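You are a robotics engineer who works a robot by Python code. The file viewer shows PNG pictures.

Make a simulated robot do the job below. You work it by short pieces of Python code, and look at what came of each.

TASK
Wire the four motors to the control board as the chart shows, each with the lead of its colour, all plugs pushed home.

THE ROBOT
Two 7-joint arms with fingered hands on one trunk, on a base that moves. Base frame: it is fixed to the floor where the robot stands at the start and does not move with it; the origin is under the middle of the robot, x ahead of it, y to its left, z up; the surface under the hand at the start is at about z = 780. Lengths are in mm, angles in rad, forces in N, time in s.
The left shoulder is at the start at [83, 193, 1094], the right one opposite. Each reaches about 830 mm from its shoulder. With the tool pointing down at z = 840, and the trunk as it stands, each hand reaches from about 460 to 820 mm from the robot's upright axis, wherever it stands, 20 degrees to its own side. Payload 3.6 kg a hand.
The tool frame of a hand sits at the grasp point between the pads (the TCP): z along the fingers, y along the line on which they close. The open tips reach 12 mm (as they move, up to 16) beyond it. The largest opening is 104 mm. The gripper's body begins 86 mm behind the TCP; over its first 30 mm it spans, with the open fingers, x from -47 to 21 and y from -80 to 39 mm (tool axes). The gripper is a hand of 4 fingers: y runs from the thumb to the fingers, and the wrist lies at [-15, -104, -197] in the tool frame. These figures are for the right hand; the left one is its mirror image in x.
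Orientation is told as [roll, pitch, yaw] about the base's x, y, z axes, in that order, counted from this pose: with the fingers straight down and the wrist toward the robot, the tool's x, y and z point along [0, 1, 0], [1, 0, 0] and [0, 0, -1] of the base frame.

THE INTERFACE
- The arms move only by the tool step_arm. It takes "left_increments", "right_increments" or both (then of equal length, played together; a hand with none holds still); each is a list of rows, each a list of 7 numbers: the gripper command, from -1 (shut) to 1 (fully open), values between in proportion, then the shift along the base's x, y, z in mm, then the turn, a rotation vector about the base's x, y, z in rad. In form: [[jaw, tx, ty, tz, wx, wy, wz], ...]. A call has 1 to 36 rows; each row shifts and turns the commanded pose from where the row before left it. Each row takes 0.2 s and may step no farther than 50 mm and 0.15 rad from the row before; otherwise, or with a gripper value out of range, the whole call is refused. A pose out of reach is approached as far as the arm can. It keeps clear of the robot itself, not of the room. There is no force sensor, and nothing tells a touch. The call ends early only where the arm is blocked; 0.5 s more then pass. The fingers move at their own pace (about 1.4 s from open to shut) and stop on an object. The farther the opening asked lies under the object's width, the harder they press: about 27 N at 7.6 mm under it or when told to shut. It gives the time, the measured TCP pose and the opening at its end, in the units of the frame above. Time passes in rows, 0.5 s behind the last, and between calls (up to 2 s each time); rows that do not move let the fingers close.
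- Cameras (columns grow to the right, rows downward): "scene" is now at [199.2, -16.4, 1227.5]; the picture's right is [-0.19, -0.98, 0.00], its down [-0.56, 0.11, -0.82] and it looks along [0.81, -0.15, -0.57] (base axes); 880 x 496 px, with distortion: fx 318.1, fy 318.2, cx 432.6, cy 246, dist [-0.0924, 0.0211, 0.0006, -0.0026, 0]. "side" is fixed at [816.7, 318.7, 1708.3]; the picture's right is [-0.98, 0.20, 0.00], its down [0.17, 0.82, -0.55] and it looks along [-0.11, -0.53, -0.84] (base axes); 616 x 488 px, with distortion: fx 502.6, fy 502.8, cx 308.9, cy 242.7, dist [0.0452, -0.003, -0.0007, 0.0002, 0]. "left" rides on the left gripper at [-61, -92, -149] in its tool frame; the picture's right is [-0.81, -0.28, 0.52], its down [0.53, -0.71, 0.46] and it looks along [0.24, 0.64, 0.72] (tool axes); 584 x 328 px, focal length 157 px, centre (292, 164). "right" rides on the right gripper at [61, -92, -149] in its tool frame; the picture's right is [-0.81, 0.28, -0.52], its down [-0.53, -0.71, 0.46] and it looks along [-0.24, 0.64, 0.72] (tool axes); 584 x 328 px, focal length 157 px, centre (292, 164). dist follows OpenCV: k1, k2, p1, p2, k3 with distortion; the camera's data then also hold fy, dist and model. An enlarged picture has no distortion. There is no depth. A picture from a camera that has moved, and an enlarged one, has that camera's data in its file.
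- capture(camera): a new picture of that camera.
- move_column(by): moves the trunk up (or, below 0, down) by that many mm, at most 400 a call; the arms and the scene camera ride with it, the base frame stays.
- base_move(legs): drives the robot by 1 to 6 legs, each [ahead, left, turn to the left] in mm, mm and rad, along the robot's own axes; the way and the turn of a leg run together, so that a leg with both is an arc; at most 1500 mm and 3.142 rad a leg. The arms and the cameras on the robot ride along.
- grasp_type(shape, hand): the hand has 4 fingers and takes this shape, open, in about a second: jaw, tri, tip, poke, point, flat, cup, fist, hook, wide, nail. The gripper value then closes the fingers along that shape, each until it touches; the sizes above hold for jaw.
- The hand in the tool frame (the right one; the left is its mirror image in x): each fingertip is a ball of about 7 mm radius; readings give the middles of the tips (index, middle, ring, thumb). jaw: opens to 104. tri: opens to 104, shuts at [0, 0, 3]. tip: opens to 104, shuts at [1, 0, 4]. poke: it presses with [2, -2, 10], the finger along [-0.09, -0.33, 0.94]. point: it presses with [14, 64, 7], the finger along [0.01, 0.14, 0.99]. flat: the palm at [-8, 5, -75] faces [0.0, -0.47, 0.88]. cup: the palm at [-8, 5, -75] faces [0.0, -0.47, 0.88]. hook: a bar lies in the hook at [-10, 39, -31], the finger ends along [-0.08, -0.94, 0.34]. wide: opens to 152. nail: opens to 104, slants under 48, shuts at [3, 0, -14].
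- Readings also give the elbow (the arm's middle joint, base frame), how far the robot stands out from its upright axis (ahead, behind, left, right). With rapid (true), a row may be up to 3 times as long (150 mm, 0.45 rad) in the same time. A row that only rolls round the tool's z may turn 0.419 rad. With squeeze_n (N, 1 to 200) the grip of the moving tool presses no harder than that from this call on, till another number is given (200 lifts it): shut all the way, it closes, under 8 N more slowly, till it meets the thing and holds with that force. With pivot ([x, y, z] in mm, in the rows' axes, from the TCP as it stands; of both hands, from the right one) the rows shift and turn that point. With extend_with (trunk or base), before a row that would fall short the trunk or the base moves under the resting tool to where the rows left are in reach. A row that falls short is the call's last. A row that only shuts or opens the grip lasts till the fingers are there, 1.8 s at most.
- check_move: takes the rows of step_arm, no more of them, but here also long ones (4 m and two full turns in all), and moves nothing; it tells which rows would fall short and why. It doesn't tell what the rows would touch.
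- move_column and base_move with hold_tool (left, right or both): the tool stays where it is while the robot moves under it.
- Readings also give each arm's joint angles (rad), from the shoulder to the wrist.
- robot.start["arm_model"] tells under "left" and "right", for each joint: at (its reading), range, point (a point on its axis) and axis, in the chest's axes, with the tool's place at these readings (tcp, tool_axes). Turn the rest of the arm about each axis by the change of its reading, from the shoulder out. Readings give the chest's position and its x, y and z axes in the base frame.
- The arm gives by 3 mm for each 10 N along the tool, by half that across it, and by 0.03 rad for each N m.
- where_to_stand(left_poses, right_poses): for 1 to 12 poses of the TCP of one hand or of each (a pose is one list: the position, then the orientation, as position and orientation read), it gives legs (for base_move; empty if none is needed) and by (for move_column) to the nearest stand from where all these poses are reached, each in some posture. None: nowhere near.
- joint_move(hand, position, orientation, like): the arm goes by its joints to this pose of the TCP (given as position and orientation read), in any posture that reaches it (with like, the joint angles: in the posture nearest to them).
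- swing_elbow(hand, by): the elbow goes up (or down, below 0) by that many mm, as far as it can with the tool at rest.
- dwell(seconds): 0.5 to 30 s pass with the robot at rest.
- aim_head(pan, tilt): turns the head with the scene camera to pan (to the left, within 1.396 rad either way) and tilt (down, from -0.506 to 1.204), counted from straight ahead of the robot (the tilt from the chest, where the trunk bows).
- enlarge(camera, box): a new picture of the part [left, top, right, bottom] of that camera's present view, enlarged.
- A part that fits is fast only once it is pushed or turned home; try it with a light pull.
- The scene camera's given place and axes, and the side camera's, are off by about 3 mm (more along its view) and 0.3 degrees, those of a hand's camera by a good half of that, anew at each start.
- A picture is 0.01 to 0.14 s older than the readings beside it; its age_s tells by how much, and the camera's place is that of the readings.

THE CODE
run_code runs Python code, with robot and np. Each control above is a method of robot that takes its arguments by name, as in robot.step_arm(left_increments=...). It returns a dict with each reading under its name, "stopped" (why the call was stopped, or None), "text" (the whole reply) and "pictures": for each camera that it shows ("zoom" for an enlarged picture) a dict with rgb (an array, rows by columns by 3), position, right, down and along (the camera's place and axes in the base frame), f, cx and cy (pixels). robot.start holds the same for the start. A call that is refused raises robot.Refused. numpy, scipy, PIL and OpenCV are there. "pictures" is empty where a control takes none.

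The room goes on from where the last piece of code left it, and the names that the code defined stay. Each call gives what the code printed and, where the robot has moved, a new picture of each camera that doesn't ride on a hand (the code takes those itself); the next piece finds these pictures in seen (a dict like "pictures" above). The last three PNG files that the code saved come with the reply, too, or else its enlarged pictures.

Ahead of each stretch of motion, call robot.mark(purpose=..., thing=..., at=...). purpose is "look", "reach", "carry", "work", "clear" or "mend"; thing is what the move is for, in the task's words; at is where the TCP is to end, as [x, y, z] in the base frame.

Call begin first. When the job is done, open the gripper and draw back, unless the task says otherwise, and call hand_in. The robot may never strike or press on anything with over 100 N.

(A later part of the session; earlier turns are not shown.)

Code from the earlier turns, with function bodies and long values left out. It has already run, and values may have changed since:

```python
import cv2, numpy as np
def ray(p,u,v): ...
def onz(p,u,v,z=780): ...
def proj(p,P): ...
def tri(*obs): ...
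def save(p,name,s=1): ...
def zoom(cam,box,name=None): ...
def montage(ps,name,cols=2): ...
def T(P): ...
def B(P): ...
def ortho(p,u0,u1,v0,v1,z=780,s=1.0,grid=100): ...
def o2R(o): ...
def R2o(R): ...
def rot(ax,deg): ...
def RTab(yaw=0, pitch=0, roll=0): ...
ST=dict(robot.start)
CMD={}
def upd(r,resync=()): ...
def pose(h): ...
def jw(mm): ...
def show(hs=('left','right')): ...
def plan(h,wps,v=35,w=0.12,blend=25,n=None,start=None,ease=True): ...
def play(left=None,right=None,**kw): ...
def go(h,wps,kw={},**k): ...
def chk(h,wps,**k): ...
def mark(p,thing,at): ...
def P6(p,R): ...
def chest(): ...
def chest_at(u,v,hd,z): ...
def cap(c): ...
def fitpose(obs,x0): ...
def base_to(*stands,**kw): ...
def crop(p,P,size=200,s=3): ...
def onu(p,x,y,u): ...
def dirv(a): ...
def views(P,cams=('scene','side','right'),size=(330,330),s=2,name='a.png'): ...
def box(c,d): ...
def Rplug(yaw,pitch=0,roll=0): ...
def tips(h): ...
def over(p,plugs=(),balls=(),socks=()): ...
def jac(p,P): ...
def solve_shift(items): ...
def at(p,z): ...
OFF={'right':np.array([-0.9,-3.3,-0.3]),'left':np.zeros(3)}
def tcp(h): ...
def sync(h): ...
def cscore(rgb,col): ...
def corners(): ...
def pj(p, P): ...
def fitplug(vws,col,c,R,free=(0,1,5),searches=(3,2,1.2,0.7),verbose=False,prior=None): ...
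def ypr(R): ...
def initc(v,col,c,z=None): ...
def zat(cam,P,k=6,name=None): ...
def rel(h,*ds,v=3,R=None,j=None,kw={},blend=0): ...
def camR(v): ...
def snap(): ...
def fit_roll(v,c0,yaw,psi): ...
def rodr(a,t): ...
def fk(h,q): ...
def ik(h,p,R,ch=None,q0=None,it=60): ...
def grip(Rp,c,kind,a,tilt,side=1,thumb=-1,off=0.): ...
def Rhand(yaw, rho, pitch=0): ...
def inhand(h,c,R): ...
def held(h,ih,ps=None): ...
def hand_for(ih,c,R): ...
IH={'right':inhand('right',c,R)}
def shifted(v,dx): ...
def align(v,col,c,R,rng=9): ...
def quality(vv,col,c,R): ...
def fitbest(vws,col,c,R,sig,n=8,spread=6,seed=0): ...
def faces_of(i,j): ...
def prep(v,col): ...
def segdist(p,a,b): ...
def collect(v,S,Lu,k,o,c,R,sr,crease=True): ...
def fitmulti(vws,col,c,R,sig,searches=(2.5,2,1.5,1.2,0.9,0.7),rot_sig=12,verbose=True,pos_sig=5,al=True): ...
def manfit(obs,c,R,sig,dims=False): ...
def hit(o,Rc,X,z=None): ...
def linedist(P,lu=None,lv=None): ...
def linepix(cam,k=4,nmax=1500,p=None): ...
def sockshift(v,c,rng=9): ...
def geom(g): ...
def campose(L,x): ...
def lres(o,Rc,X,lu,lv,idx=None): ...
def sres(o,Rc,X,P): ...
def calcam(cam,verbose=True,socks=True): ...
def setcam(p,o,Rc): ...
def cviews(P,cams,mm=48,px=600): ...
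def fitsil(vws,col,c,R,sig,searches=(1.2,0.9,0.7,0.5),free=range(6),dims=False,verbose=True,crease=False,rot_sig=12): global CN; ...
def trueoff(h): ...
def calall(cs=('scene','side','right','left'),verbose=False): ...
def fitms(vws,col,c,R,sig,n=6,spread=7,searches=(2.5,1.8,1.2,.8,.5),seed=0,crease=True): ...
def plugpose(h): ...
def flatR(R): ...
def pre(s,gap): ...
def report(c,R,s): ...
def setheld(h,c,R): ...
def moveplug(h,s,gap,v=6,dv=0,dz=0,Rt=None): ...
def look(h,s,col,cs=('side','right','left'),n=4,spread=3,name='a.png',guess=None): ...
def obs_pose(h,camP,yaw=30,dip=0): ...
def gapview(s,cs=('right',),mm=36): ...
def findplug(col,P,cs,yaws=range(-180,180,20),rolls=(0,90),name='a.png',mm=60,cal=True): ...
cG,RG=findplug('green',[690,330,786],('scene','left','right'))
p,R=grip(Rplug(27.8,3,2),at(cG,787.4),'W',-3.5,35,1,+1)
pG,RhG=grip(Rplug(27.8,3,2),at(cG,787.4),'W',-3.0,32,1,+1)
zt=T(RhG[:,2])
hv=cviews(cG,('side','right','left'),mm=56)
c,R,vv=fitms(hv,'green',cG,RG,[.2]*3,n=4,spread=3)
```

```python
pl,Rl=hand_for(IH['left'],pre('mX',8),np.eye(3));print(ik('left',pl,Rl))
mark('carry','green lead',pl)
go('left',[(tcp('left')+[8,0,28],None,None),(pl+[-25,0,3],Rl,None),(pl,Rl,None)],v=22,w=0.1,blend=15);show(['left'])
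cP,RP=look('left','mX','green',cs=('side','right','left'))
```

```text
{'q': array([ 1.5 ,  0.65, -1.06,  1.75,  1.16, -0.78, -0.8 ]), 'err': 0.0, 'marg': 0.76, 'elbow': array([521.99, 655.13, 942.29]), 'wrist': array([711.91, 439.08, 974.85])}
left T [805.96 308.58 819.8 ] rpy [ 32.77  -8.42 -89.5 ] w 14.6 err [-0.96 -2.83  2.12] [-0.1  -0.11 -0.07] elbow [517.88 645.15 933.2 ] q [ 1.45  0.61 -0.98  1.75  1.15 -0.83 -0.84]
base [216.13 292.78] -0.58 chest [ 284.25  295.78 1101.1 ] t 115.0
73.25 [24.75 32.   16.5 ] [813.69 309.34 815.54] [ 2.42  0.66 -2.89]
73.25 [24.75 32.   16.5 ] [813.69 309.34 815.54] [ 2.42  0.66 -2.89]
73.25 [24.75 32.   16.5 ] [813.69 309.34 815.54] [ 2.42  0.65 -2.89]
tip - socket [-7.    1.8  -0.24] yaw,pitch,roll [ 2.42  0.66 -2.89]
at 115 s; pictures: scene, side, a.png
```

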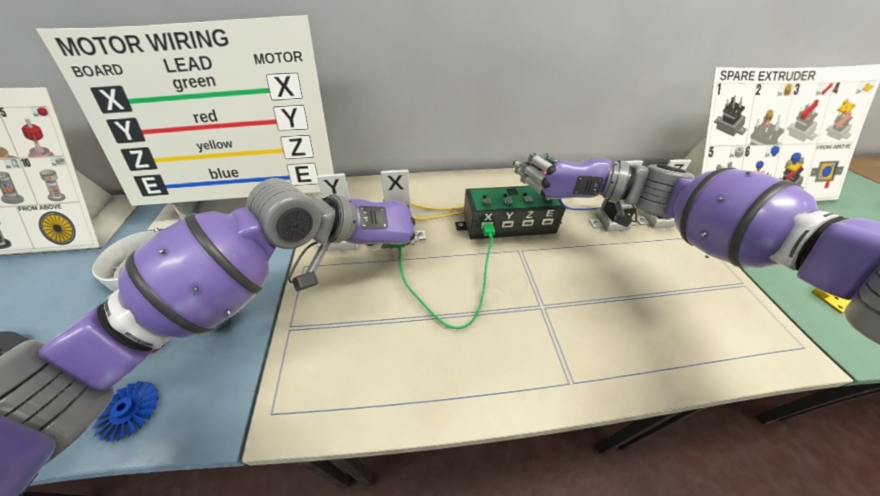

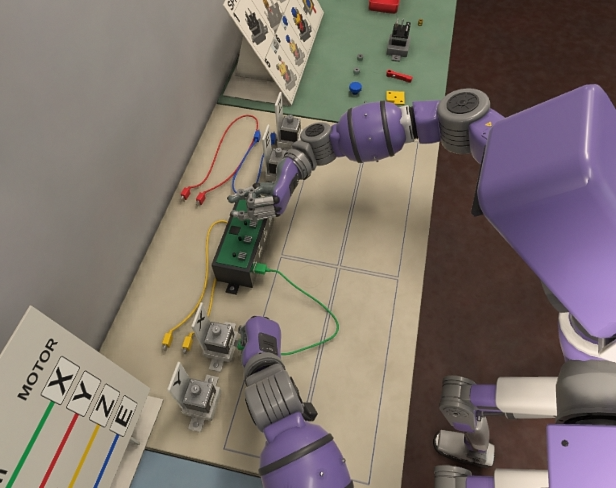

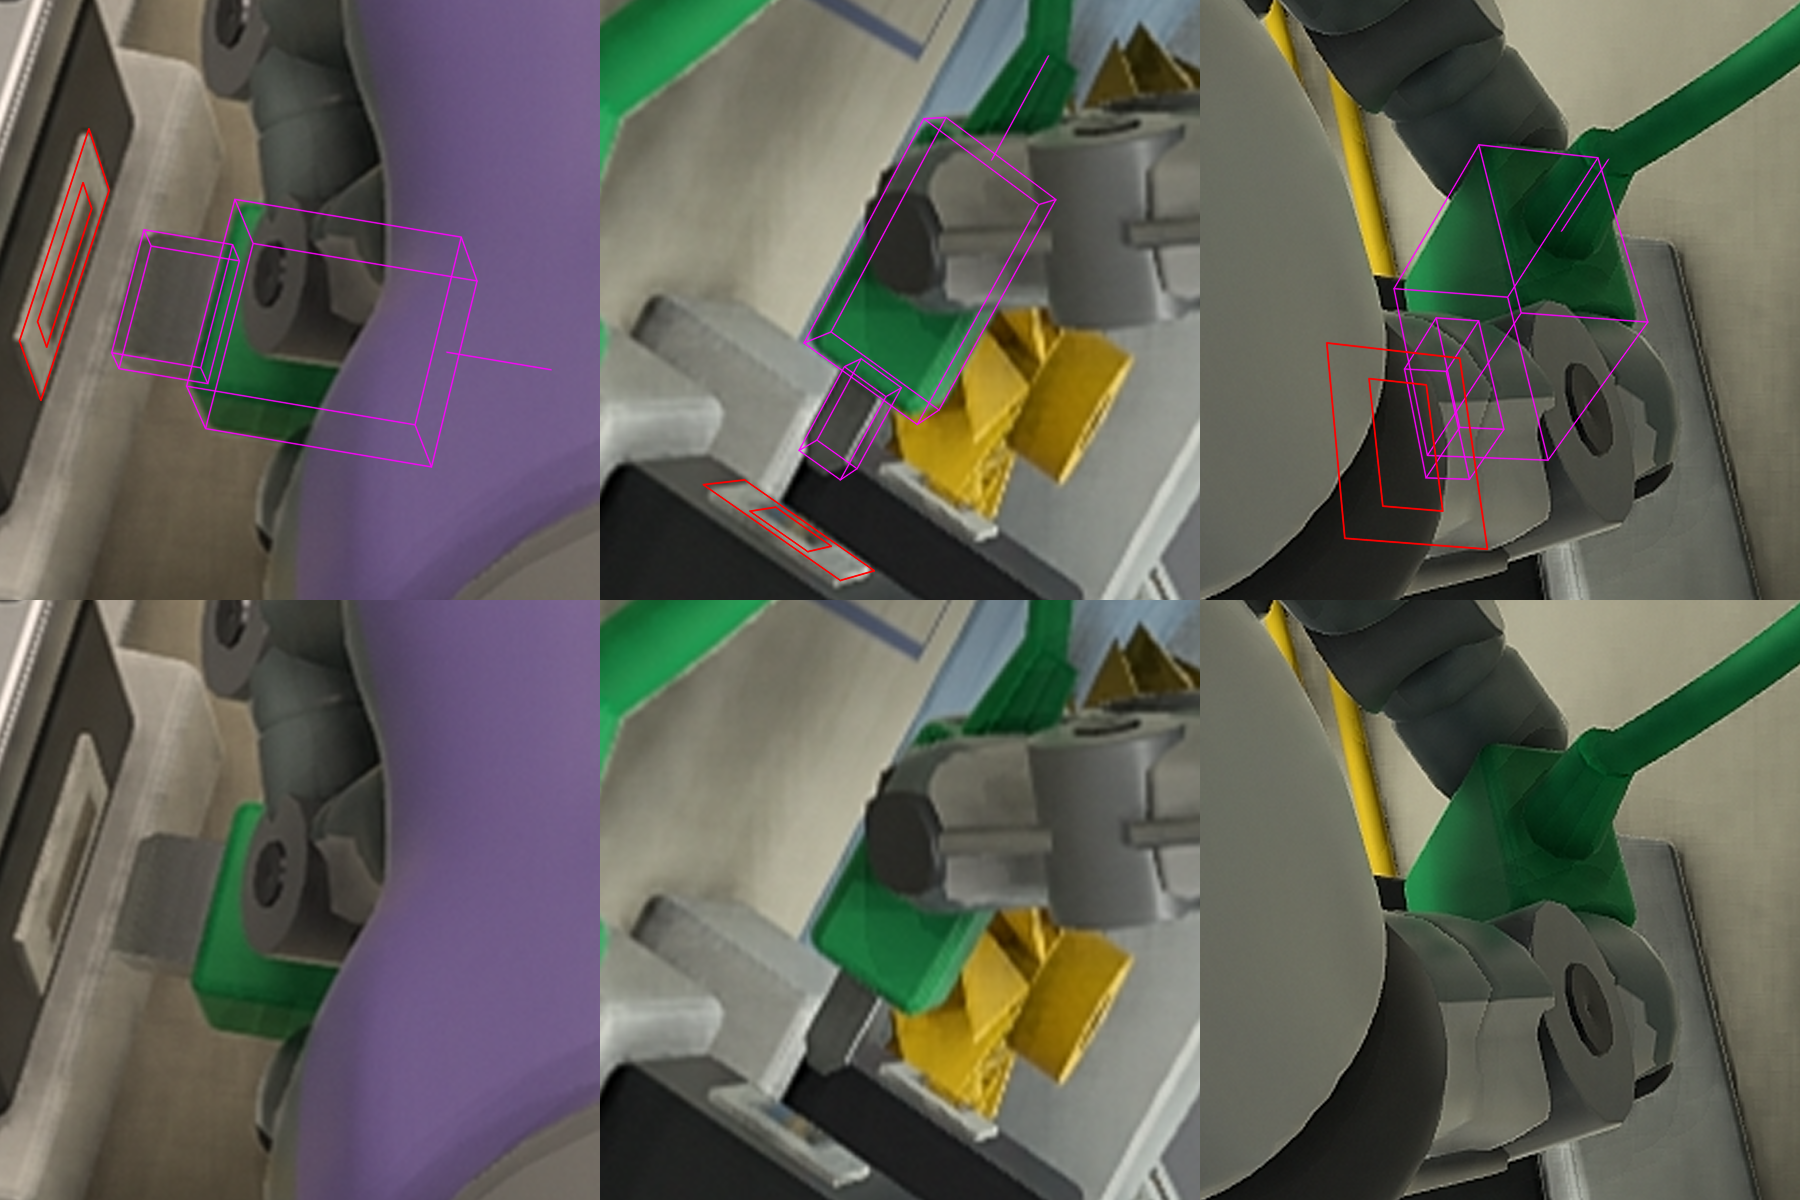

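```python
mark('work','green lead',pre('mX',-8.5))
setheld('left',cP,RP)
moveplug('left','mX',2.0,v=3)
cP,RP=look('left','mX','green',n=3)
```

```text
69.0 [17. 34. 18.] [819.06 308.53 814.89] [0.26 0.25 0.03]
68.5 [17.  34.  17.5] [819.06 308.53 814.89] [0.18 0.24 0.04]
66.25 [24.5  33.5   8.25] [819.13 308.97 814.99] [0.12 0.33 0.02]
tip - socket [-1.61  0.27 -0.75] yaw,pitch,roll [0.26 0.25 0.03]
at 116 s; pictures: scene, side, a.png
```

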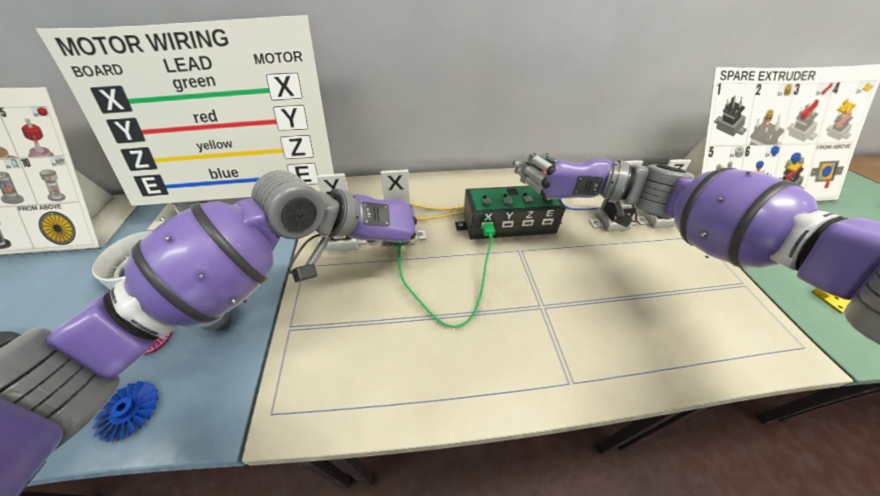

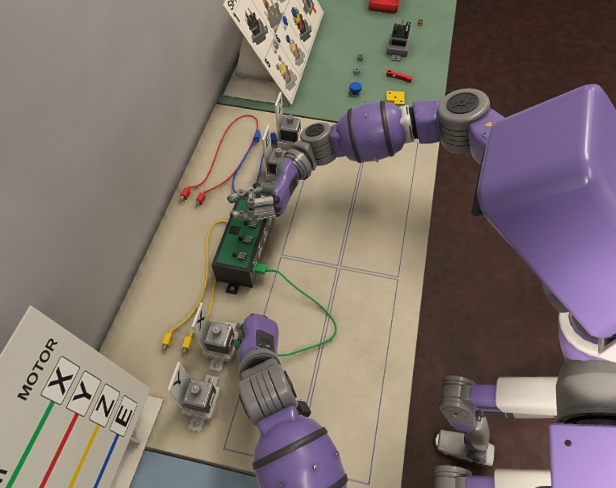

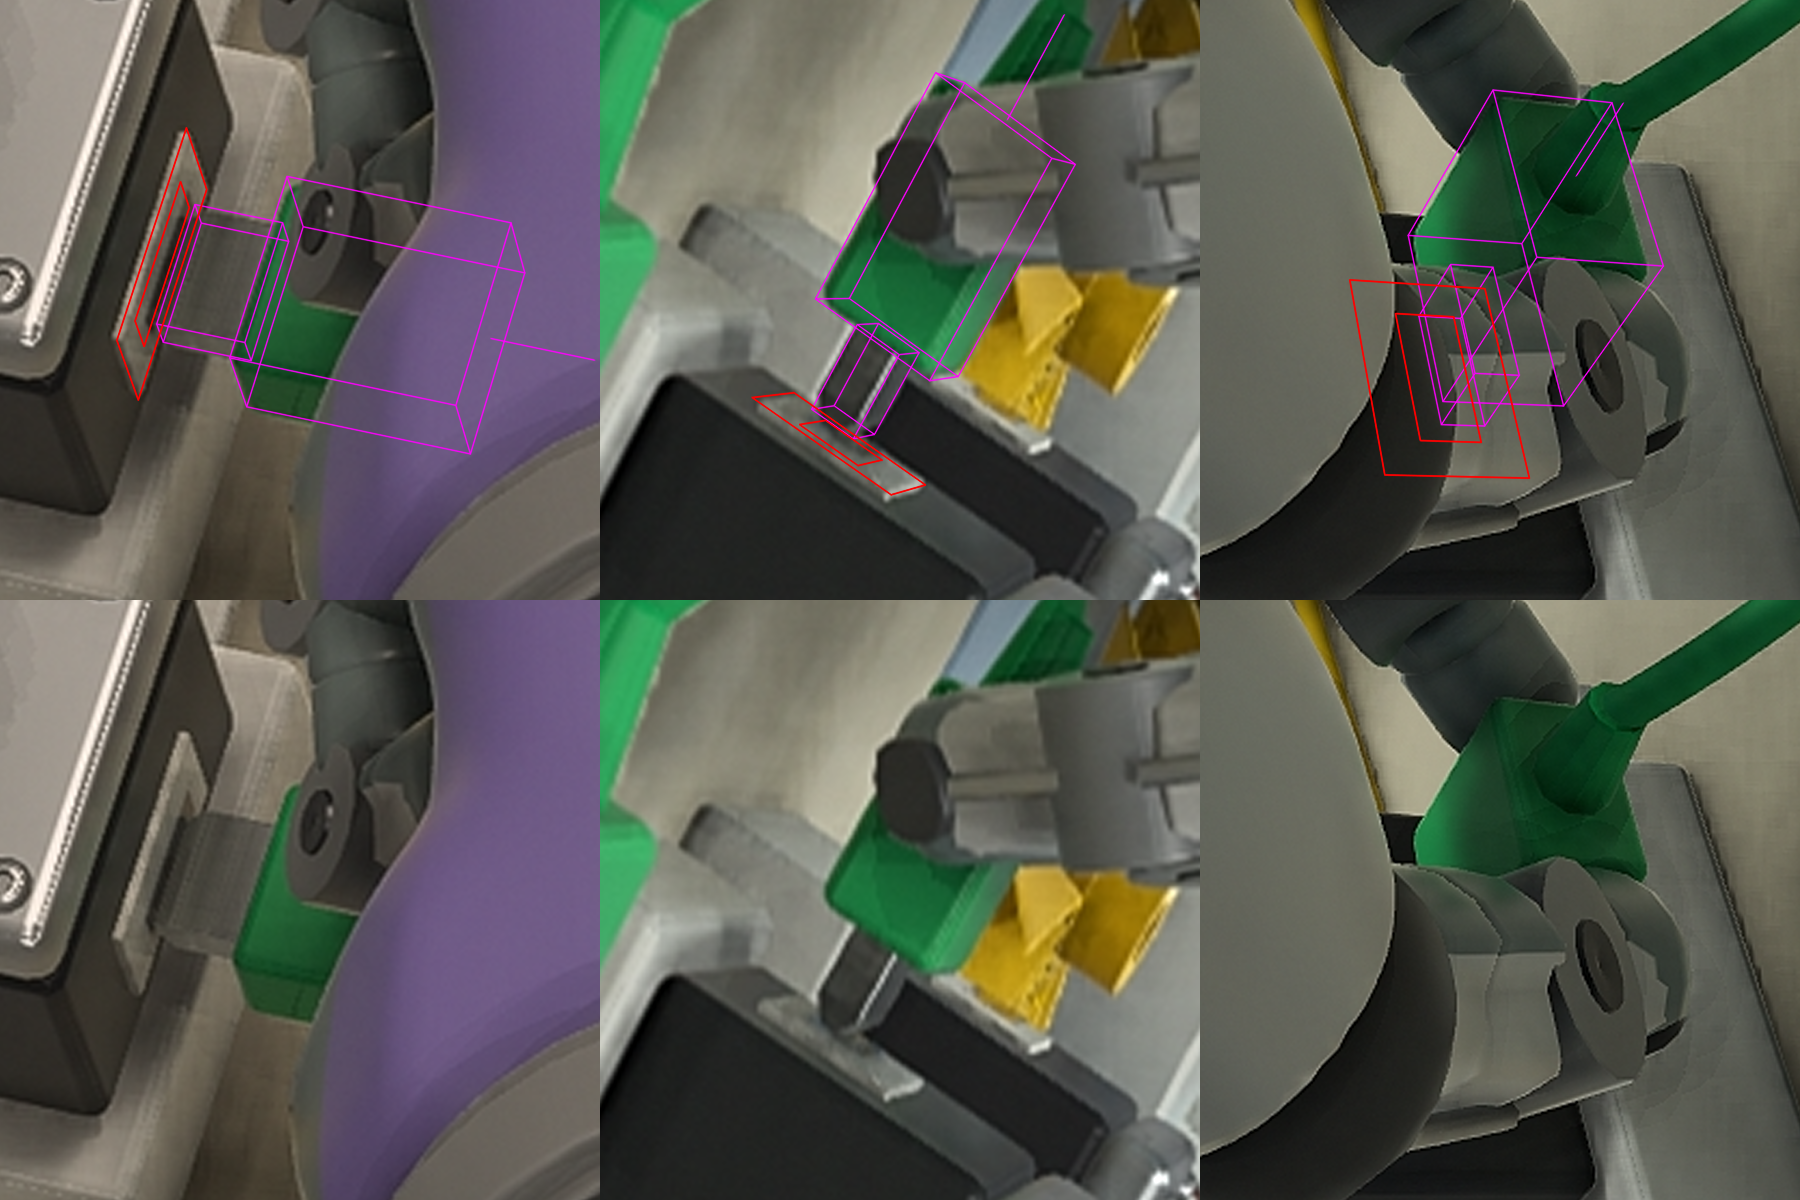

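```python
setheld('left',cP,RP)
rel('left',[1,-0.3,0.7],[6,0.2,0],v=1.5)
cP,RP=look('left','mX','green',n=2,guess=(cP+[4,0,0.6],RP))
```

```text
52.75 [17.   20.   15.75] [822.25 308.54 816.52] [ 0.72  2.05 -2.14]
52.75 [17.   20.   15.75] [822.25 308.54 816.52] [ 0.73  2.05 -2.13]
tip - socket [1.57 0.43 0.28] yaw,pitch,roll [ 0.72  2.05 -2.14]
at 118 s; pictures: scene, side, a.png
```

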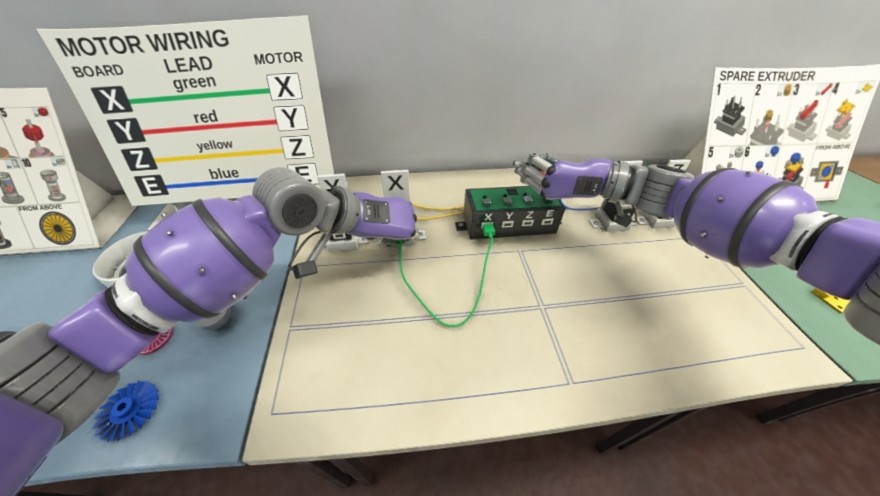

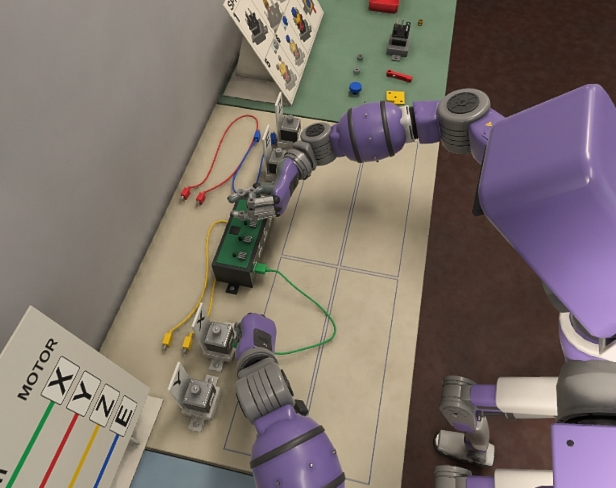

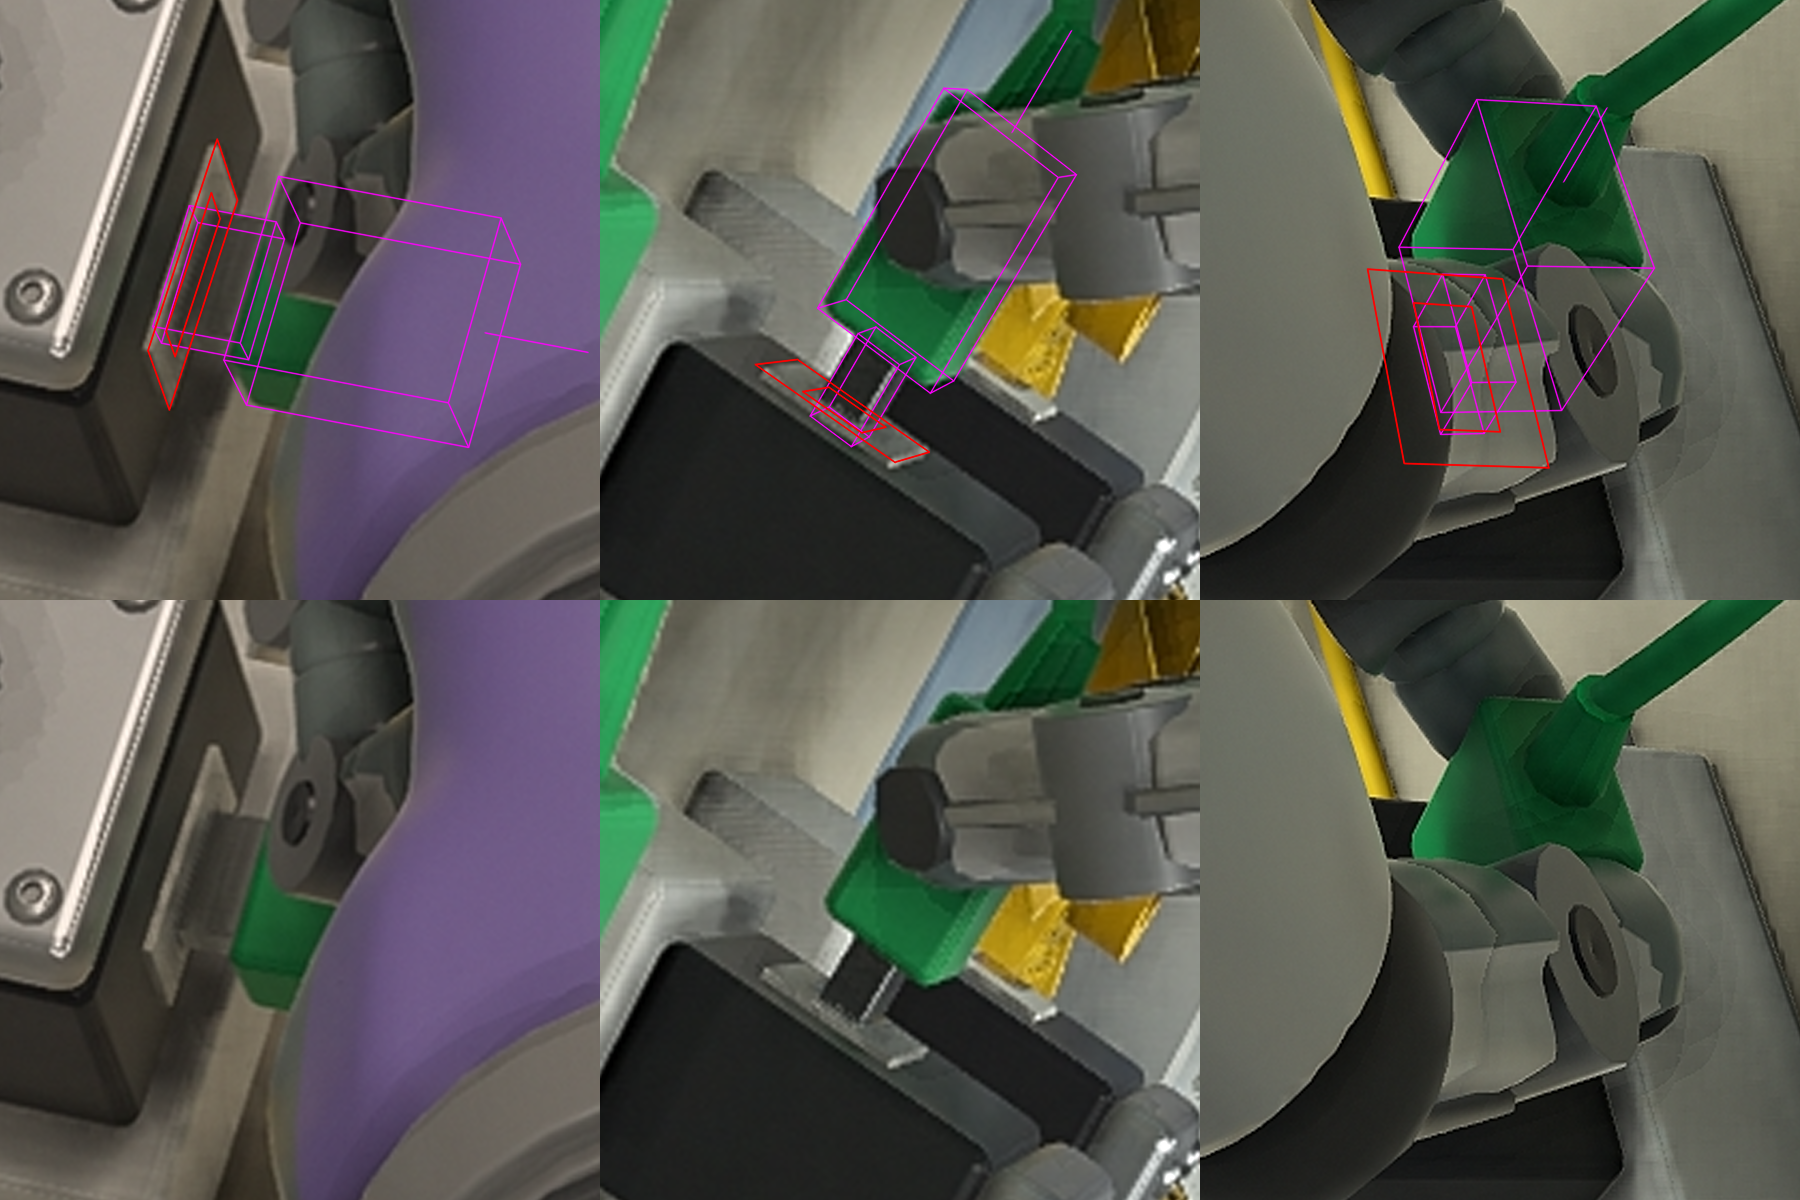

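```python
rel('left',[3,0.2,-0.9],[9.5,1.2,-0.5],v=2)
cP,RP=look('left','mX','green',n=2,guess=(pre('mX',-8),np.eye(3)))
print(tcp('left'),T(CMD['left'][0]))
```

```text
56.5 [ 9.5  23.25 23.75] [828.45 307.65 816.  ] [ 3.86 -0.66 -1.27]
56.5 [ 9.5  23.25 23.75] [828.45 307.65 816.  ] [ 3.86 -0.67 -1.26]
tip - socket [7.74 0.6  0.67] yaw,pitch,roll [ 3.86 -0.66 -1.27]
[825.73 308.48 816.84] [832.08 310.54 815.15]
at 120 s; pictures: scene, side, a.png
```

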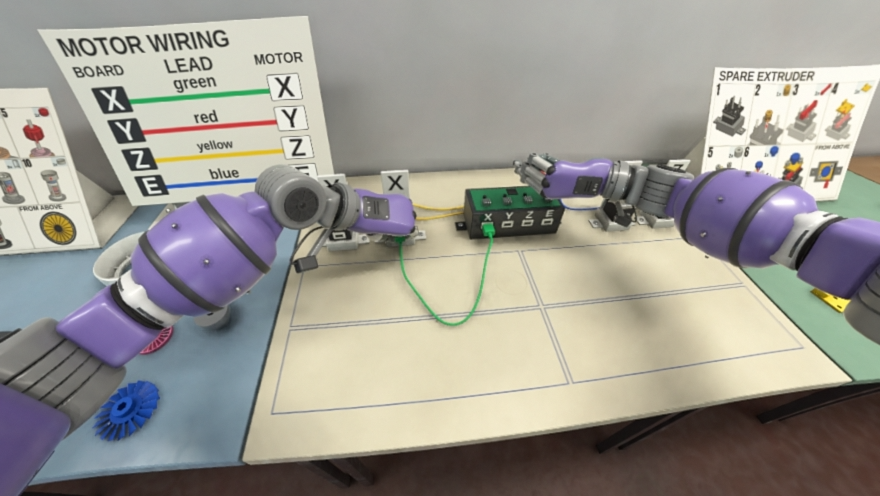

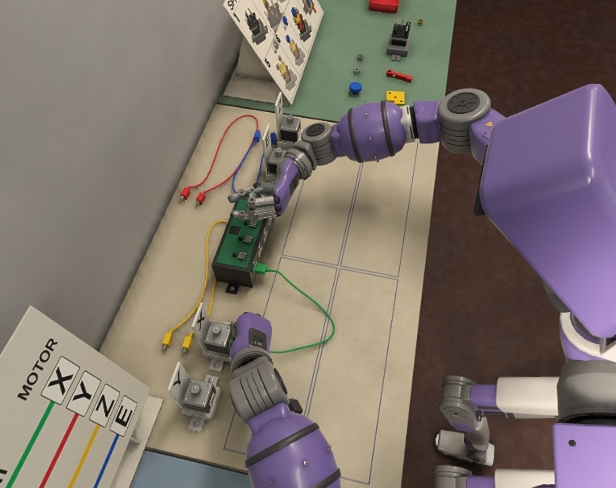

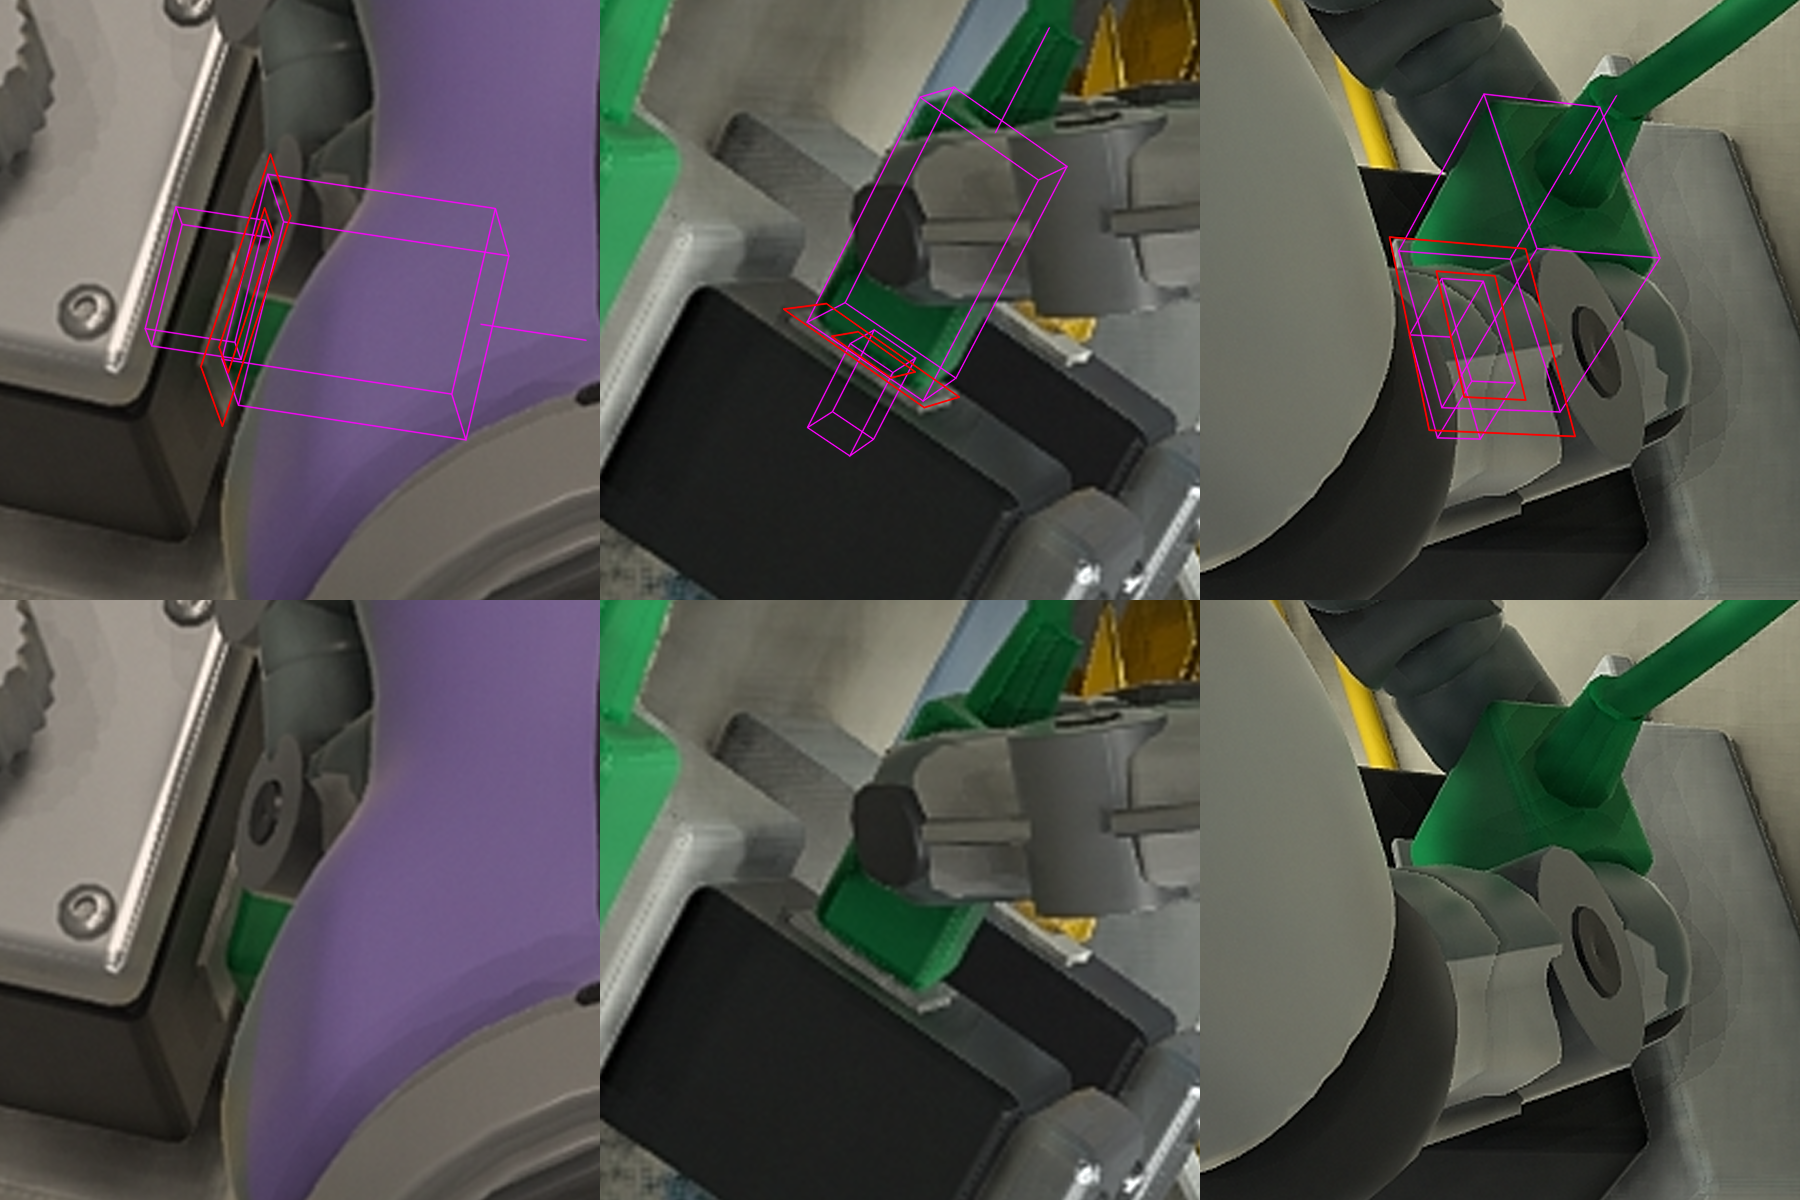

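```python
import inspect
show()
```

```text
left T [824.11 306.96 820.6 ] rpy [ 32.72  -5.44 -92.31] w 13.8 err [-7.97 -3.58  5.45] [-0.05  0.29 -0.31] elbow [529.01 632.05 943.  ] q [ 1.52  0.57 -1.01  1.64  1.23 -0.87 -0.96]
right T [892.17  70.53 916.8 ] rpy [-87.38  -0.23 115.1 ] w 17.9 err [ 1.3  -2.09 -0.32] [ 0.37 -0.24  0.1 ] elbow [ 482.94 -138.22 1026.9 ] q [ 1.82  0.98 -1.55  1.19  0.13  0.89 -0.33]
base [216.13 292.78] -0.58 chest [ 280.53  294.55 1101.7 ] t 120.3
at 120 s; pictures: none, as the robot has not moved
```

```python
c,R=look('left','mX','green')
print(OFF, CMD['left'][0], T(CMD['left'][0]))
```

```text
51.75 [ 8.25 24.   19.5 ] [828.43 307.54 815.94] [ 4.21 -0.67 -0.9 ]
13.5 [ 0.5 13.   0. ] [834.66 308.06 816.06] [ 1.61  0.7  -0.95]
13.5 [ 0.5 13.   0. ] [834.36 308.1  816.11] [-1.25  1.56 -0.82]
tip - socket [7.71 0.6  0.62] yaw,pitch,roll [ 4.21 -0.67 -0.9 ]
{'right': array([-1.13,  0.17, -0.67]), 'left': array([ 1.64,  1.47, -3.78])} [886.34 -56.59 815.15] [832.08 310.54 815.15]
at 120 s; pictures: a.png
```

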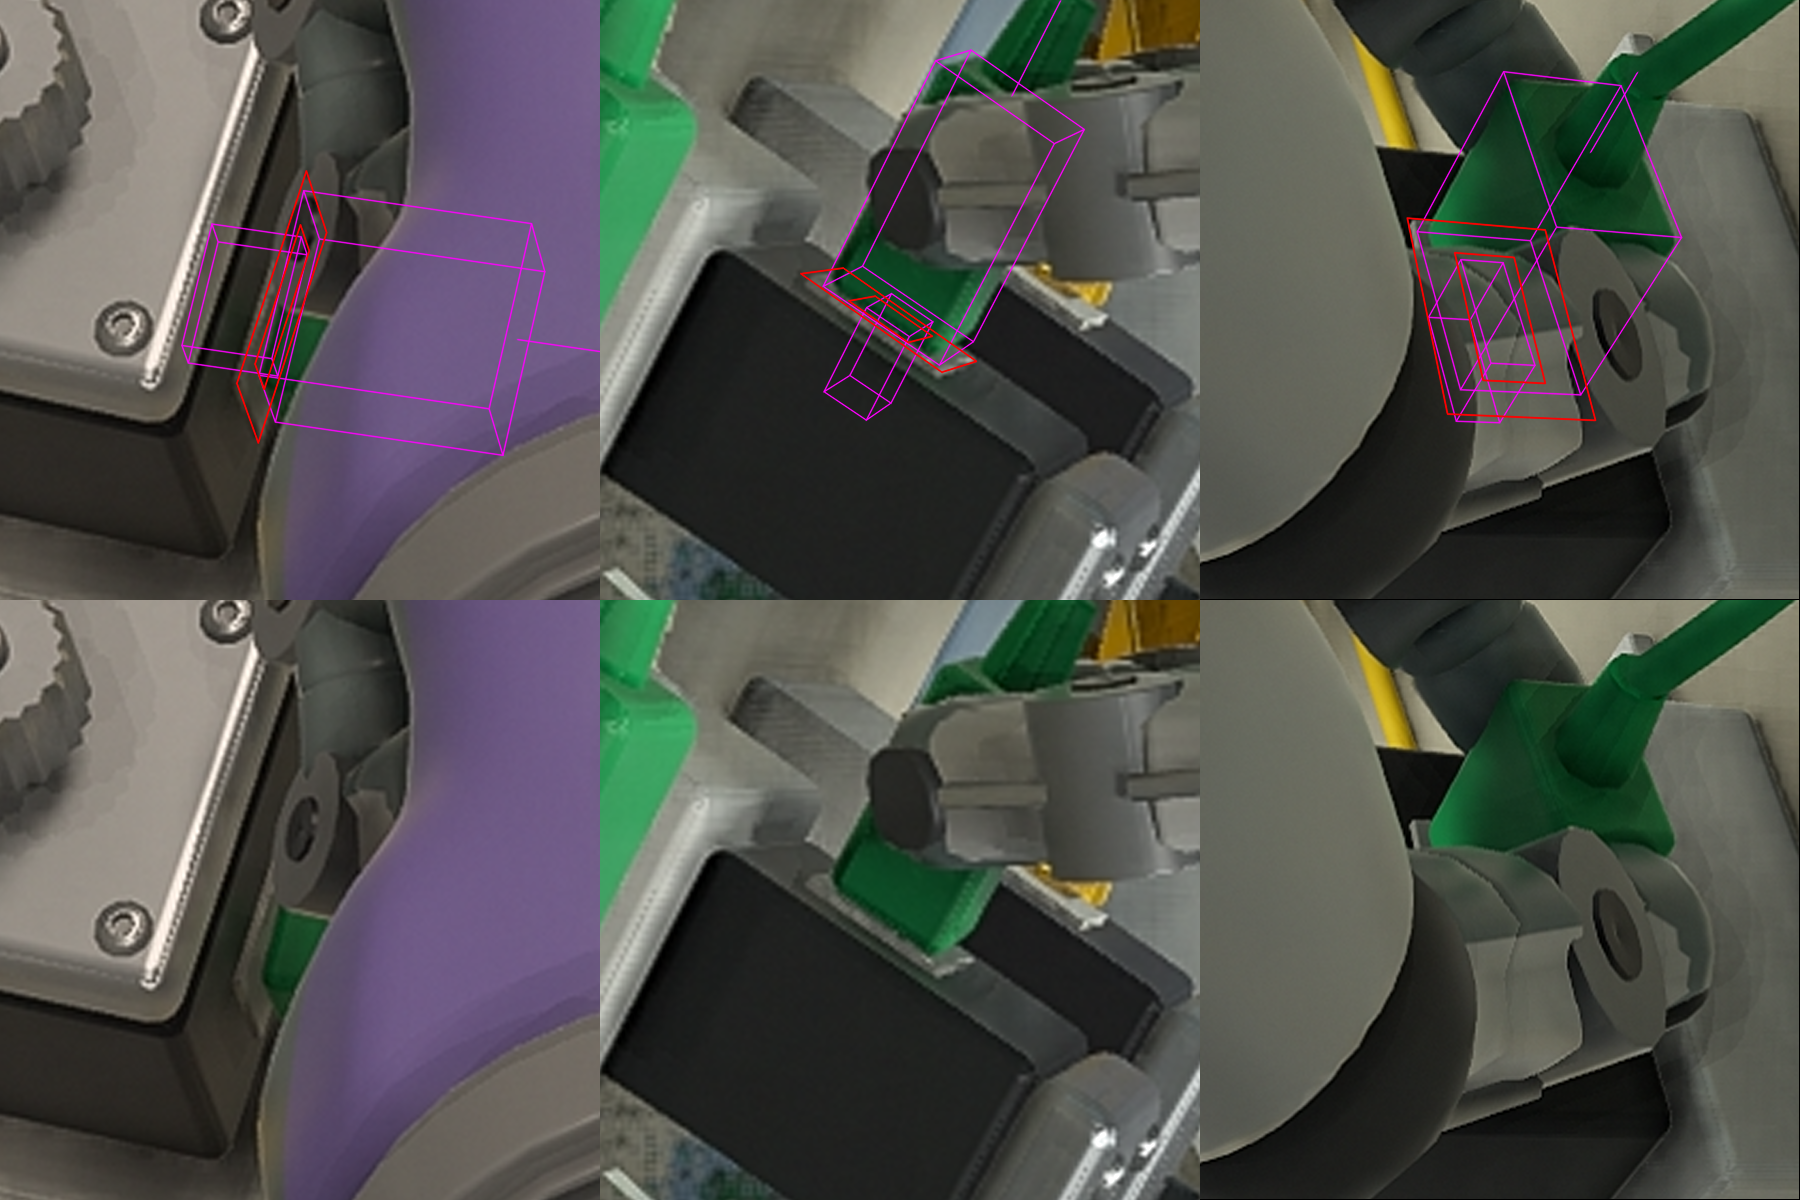

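```python
mark('work','green plug into motor X',[826,309,816])
rel('left',[3,2,0],v=1.5)
show(['left'])
c,R=look('left','mX','green')
```

```text
left T [826.64 308.42 819.7 ] rpy [ 32.83  -5.5  -92.36] w 14.4 err [-8.44 -4.13  4.55] [-0.11  0.18 -0.36] elbow [529.01 632.05 943.  ] q [ 1.52  0.57 -1.01  1.63  1.24 -0.86 -0.97]
base [216.13 292.78] -0.58 chest [ 280.16  294.38 1101.7 ] t 121.5
12.75 [ 0.   13.5  -0.75] [835.91 307.96 815.96] [ 1.14  0.19 -1.03]
12.25 [ 0.   13.   -0.75] [836.17 307.95 815.96] [ 1.98 -0.34 -1.  ]
12.25 [ 0.   13.   -0.75] [836.13 308.01 815.95] [ 1.69 -0.03 -1.08]
tip - socket [15.24 -0.    0.34] yaw,pitch,roll [ 1.14  0.19 -1.03]
at 122 s; pictures: scene, side, a.png
```

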